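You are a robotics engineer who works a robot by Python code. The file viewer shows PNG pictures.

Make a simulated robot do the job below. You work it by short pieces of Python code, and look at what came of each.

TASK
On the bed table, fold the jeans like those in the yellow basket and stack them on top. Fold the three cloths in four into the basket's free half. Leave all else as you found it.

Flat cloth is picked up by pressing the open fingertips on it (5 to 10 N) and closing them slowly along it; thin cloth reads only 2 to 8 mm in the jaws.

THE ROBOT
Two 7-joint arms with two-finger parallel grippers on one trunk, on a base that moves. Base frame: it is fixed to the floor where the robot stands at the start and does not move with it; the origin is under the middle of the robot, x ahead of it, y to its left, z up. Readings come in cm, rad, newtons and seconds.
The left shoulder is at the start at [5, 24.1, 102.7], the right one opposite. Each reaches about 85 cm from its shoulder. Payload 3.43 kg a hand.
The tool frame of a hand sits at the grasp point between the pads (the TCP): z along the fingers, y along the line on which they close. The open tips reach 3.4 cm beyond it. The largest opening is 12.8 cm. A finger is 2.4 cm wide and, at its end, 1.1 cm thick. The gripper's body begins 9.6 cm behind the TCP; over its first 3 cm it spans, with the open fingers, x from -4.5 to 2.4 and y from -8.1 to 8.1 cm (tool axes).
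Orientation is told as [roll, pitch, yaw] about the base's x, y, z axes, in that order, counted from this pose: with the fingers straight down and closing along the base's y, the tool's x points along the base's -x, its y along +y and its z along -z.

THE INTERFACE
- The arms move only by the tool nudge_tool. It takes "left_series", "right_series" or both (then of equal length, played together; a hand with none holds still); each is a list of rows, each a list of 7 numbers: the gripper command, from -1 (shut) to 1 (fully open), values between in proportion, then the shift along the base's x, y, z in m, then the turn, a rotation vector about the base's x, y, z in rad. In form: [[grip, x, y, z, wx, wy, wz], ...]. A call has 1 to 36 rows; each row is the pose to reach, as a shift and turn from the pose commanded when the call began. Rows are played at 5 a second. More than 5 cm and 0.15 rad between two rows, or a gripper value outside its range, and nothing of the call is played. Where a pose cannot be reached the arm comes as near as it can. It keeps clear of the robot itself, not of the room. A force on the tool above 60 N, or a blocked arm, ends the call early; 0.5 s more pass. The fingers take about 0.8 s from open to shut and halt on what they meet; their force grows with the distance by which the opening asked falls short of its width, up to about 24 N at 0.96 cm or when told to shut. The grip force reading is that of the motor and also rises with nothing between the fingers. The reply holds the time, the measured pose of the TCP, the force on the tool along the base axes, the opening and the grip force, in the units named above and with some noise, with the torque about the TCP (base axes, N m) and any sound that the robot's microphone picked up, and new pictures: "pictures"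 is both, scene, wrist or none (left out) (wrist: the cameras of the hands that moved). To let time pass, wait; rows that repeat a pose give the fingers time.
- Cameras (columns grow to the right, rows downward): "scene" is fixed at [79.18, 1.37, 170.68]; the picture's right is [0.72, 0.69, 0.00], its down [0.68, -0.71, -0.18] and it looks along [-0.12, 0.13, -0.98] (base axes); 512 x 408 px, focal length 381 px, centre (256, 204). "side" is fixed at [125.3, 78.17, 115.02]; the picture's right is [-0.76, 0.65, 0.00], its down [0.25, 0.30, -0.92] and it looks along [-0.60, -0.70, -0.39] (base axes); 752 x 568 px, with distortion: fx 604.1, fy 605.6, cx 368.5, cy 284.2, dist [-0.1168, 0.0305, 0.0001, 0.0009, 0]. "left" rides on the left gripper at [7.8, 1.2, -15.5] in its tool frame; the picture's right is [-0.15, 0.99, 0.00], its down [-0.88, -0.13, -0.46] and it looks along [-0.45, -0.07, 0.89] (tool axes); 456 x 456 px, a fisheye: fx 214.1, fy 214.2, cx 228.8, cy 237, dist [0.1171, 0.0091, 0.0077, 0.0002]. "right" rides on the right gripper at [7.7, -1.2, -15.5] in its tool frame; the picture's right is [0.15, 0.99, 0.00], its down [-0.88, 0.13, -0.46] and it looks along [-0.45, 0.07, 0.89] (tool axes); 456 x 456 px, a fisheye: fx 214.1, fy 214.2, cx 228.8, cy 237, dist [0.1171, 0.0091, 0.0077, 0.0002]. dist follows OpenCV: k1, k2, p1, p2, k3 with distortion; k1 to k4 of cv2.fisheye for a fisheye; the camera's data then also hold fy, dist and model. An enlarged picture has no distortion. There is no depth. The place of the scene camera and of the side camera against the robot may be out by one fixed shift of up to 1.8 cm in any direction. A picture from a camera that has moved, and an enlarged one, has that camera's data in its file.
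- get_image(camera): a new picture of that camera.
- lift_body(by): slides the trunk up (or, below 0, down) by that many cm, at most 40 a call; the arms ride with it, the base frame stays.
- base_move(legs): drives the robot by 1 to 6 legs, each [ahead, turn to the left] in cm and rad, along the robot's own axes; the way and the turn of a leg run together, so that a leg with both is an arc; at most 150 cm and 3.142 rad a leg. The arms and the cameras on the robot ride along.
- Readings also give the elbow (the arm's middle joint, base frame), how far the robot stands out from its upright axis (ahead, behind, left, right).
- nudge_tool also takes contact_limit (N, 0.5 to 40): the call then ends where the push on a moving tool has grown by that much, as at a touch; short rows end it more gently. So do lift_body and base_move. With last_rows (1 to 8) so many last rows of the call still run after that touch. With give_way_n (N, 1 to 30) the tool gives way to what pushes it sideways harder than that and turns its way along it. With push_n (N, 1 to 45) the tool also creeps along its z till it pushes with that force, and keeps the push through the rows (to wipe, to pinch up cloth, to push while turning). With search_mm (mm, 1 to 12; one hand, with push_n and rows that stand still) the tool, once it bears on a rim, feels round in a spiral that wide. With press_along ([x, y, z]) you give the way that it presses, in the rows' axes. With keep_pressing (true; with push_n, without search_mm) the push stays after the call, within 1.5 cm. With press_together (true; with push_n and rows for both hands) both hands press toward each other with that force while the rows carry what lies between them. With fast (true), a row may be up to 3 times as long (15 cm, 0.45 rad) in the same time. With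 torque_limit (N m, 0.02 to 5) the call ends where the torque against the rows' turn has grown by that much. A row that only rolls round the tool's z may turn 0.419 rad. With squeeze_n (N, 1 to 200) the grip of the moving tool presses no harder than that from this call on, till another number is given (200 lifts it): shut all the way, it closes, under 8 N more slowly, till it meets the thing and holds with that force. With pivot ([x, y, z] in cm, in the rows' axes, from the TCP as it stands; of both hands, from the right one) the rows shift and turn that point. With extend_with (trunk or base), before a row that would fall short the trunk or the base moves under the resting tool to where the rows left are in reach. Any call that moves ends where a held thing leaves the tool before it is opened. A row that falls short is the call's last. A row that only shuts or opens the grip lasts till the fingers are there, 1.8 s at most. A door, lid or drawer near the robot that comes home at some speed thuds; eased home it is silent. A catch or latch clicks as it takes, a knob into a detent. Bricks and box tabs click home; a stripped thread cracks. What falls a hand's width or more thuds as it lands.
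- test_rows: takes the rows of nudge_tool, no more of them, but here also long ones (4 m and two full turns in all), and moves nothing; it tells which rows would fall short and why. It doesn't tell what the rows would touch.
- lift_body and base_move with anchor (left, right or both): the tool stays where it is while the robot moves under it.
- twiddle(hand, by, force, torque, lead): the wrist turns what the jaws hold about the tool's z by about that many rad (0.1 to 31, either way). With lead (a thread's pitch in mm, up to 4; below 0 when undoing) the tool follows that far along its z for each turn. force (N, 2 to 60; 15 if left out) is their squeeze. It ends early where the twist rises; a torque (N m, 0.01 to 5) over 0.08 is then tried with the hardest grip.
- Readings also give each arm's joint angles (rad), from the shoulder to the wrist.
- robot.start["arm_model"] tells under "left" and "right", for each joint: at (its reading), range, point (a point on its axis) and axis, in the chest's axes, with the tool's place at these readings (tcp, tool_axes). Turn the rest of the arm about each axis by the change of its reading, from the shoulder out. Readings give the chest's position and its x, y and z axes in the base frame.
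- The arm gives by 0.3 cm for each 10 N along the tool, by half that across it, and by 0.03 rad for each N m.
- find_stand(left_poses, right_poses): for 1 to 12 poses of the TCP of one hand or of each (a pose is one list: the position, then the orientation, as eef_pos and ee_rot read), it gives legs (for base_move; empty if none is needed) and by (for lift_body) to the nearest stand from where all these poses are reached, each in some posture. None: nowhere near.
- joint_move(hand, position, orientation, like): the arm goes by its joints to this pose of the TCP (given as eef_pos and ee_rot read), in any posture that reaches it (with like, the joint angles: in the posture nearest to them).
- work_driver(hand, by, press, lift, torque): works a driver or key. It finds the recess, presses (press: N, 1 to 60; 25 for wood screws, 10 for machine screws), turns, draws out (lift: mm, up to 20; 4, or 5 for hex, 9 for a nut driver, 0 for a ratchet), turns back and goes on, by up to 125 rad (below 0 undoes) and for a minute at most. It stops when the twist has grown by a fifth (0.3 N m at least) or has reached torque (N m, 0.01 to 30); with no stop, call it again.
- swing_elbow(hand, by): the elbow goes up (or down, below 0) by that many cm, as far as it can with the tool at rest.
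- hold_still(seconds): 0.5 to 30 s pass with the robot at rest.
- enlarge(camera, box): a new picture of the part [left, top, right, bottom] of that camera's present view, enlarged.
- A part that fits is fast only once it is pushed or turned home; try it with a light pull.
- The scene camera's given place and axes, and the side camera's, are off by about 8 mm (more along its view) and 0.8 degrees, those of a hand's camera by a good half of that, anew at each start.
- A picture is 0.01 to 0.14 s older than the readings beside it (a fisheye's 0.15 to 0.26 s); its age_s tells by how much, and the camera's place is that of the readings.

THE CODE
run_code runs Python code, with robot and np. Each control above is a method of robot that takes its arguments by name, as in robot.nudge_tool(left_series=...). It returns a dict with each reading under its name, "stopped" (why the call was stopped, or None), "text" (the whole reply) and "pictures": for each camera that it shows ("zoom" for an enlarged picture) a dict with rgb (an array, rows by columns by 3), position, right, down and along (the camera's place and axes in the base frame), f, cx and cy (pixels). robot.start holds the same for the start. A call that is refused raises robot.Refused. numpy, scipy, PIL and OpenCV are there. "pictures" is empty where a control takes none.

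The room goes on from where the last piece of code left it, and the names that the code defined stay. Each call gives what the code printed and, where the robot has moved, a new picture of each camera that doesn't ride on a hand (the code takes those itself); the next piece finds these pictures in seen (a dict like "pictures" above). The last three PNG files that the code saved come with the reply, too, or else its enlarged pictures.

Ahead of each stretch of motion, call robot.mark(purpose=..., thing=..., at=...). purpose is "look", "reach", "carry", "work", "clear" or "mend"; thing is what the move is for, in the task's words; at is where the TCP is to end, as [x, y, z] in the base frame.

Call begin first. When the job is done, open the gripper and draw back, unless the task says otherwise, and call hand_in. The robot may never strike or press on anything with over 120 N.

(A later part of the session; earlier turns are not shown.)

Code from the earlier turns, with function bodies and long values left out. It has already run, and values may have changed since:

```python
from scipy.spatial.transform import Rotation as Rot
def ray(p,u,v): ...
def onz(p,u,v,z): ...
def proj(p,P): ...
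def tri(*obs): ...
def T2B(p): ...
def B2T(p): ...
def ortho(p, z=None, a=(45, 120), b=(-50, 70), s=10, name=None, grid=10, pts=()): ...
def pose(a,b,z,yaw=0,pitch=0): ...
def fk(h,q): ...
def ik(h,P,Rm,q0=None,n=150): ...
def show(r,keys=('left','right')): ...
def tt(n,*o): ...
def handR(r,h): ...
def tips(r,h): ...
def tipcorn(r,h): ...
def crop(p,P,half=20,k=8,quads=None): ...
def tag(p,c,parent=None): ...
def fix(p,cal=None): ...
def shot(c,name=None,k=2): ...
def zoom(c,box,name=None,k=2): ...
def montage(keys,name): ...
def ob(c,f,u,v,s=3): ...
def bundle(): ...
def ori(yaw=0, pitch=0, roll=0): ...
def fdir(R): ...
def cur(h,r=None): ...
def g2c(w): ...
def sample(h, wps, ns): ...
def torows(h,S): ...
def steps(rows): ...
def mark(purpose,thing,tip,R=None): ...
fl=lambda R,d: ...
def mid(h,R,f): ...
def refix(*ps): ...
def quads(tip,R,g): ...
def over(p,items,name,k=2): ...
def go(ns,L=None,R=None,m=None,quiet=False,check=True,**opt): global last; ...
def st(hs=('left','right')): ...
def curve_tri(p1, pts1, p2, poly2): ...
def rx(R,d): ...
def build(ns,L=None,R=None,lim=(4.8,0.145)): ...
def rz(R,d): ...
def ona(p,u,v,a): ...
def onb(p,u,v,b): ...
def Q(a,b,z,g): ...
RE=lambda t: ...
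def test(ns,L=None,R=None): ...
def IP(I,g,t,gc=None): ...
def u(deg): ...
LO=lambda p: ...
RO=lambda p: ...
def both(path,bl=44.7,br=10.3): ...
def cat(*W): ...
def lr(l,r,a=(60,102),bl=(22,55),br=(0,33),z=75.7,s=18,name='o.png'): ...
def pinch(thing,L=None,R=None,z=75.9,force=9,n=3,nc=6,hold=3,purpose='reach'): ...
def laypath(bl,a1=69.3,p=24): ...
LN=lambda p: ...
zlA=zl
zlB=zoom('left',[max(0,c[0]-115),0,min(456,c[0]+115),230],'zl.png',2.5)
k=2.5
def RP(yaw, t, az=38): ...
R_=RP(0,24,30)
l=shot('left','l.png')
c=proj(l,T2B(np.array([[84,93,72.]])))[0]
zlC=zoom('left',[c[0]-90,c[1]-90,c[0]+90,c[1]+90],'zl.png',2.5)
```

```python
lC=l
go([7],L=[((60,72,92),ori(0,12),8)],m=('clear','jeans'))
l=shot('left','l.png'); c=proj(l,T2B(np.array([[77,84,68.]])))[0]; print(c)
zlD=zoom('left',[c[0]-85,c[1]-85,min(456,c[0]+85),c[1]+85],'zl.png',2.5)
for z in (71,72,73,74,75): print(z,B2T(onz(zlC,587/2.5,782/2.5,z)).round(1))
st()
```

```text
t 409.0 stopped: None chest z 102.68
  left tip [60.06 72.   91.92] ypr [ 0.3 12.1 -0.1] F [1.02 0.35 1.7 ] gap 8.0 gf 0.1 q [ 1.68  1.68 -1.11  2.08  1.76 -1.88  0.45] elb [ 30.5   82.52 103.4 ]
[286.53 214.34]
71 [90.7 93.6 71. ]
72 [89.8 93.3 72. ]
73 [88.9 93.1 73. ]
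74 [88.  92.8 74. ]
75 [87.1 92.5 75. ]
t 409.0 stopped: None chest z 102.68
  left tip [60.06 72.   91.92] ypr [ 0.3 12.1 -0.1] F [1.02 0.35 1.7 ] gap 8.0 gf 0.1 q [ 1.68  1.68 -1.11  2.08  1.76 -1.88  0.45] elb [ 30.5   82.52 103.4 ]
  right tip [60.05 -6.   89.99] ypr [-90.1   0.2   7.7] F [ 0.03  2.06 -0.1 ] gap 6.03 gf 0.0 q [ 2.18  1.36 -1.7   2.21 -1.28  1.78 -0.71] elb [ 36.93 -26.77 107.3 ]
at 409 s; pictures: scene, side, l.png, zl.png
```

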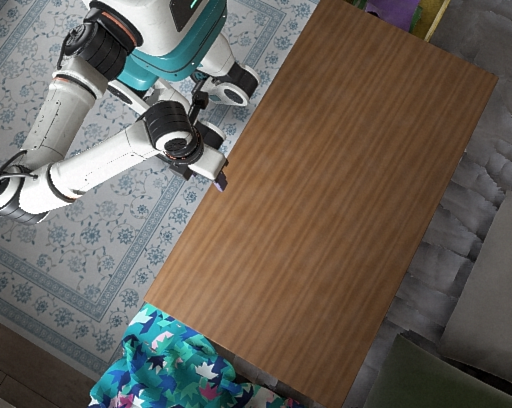

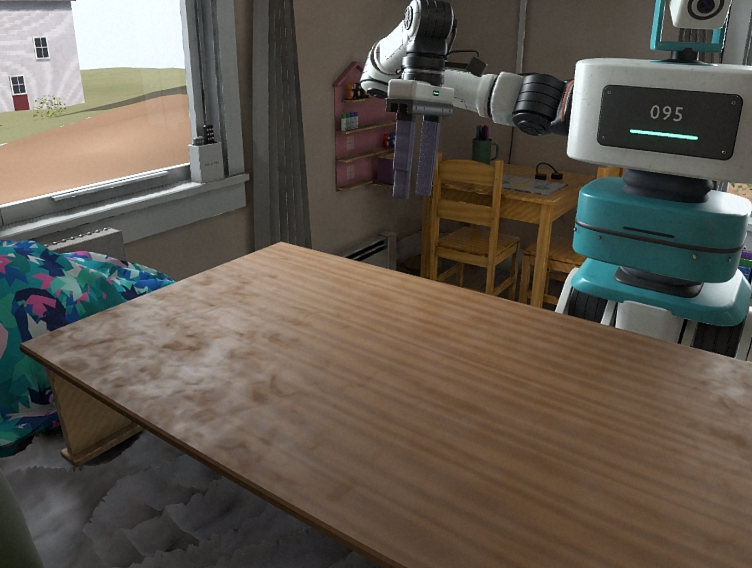

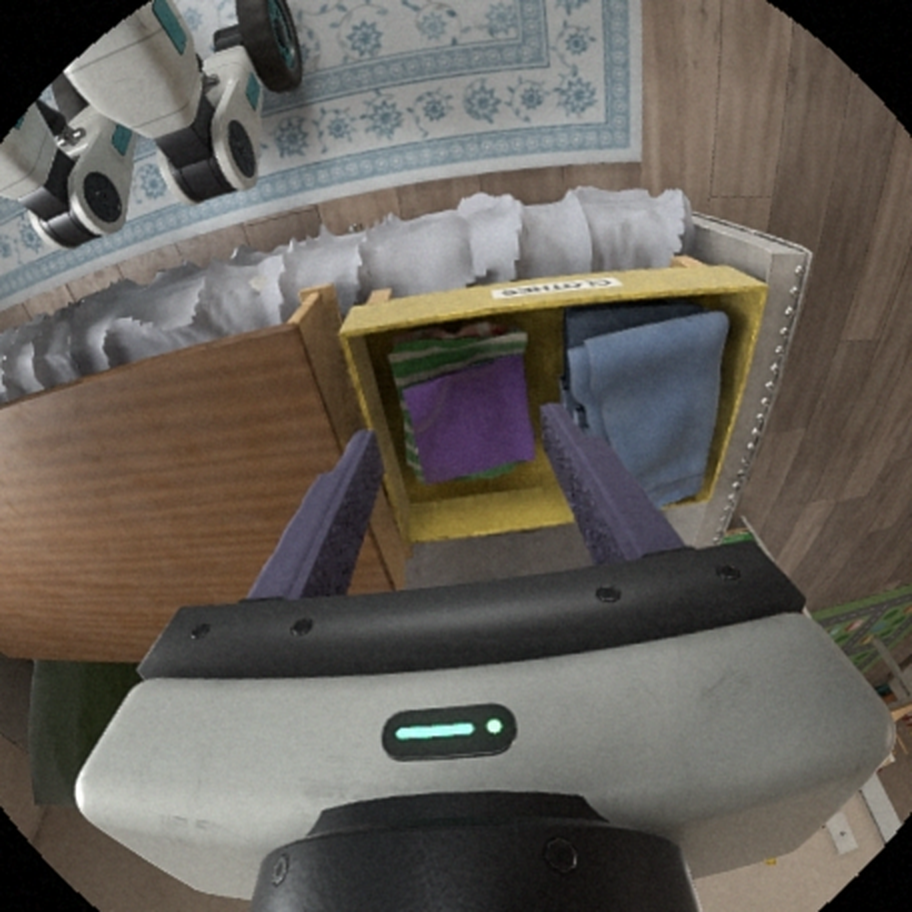

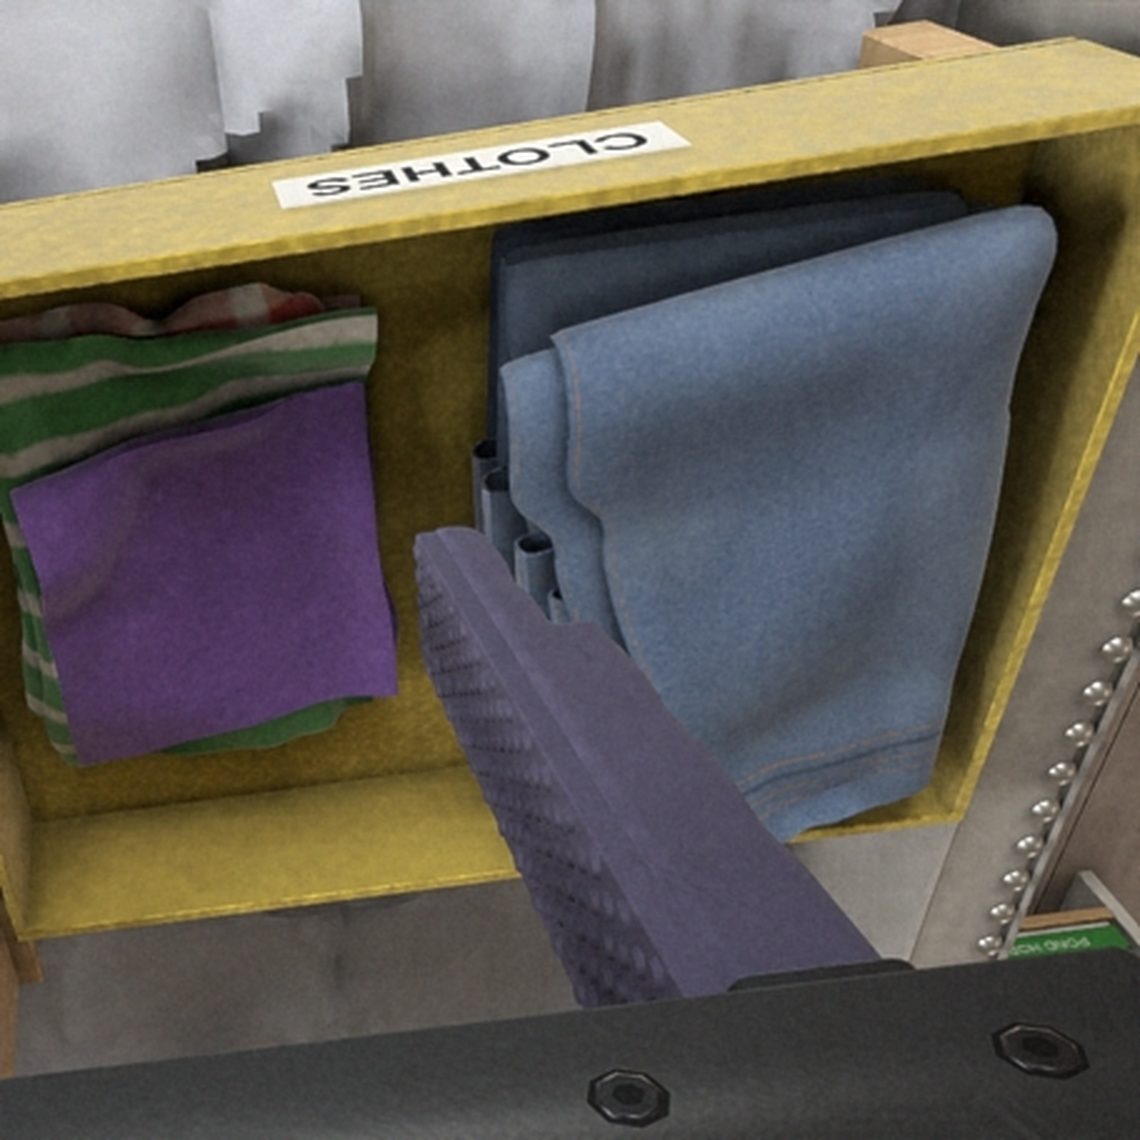

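Request:
hand_in()

```text
Handed in.
```

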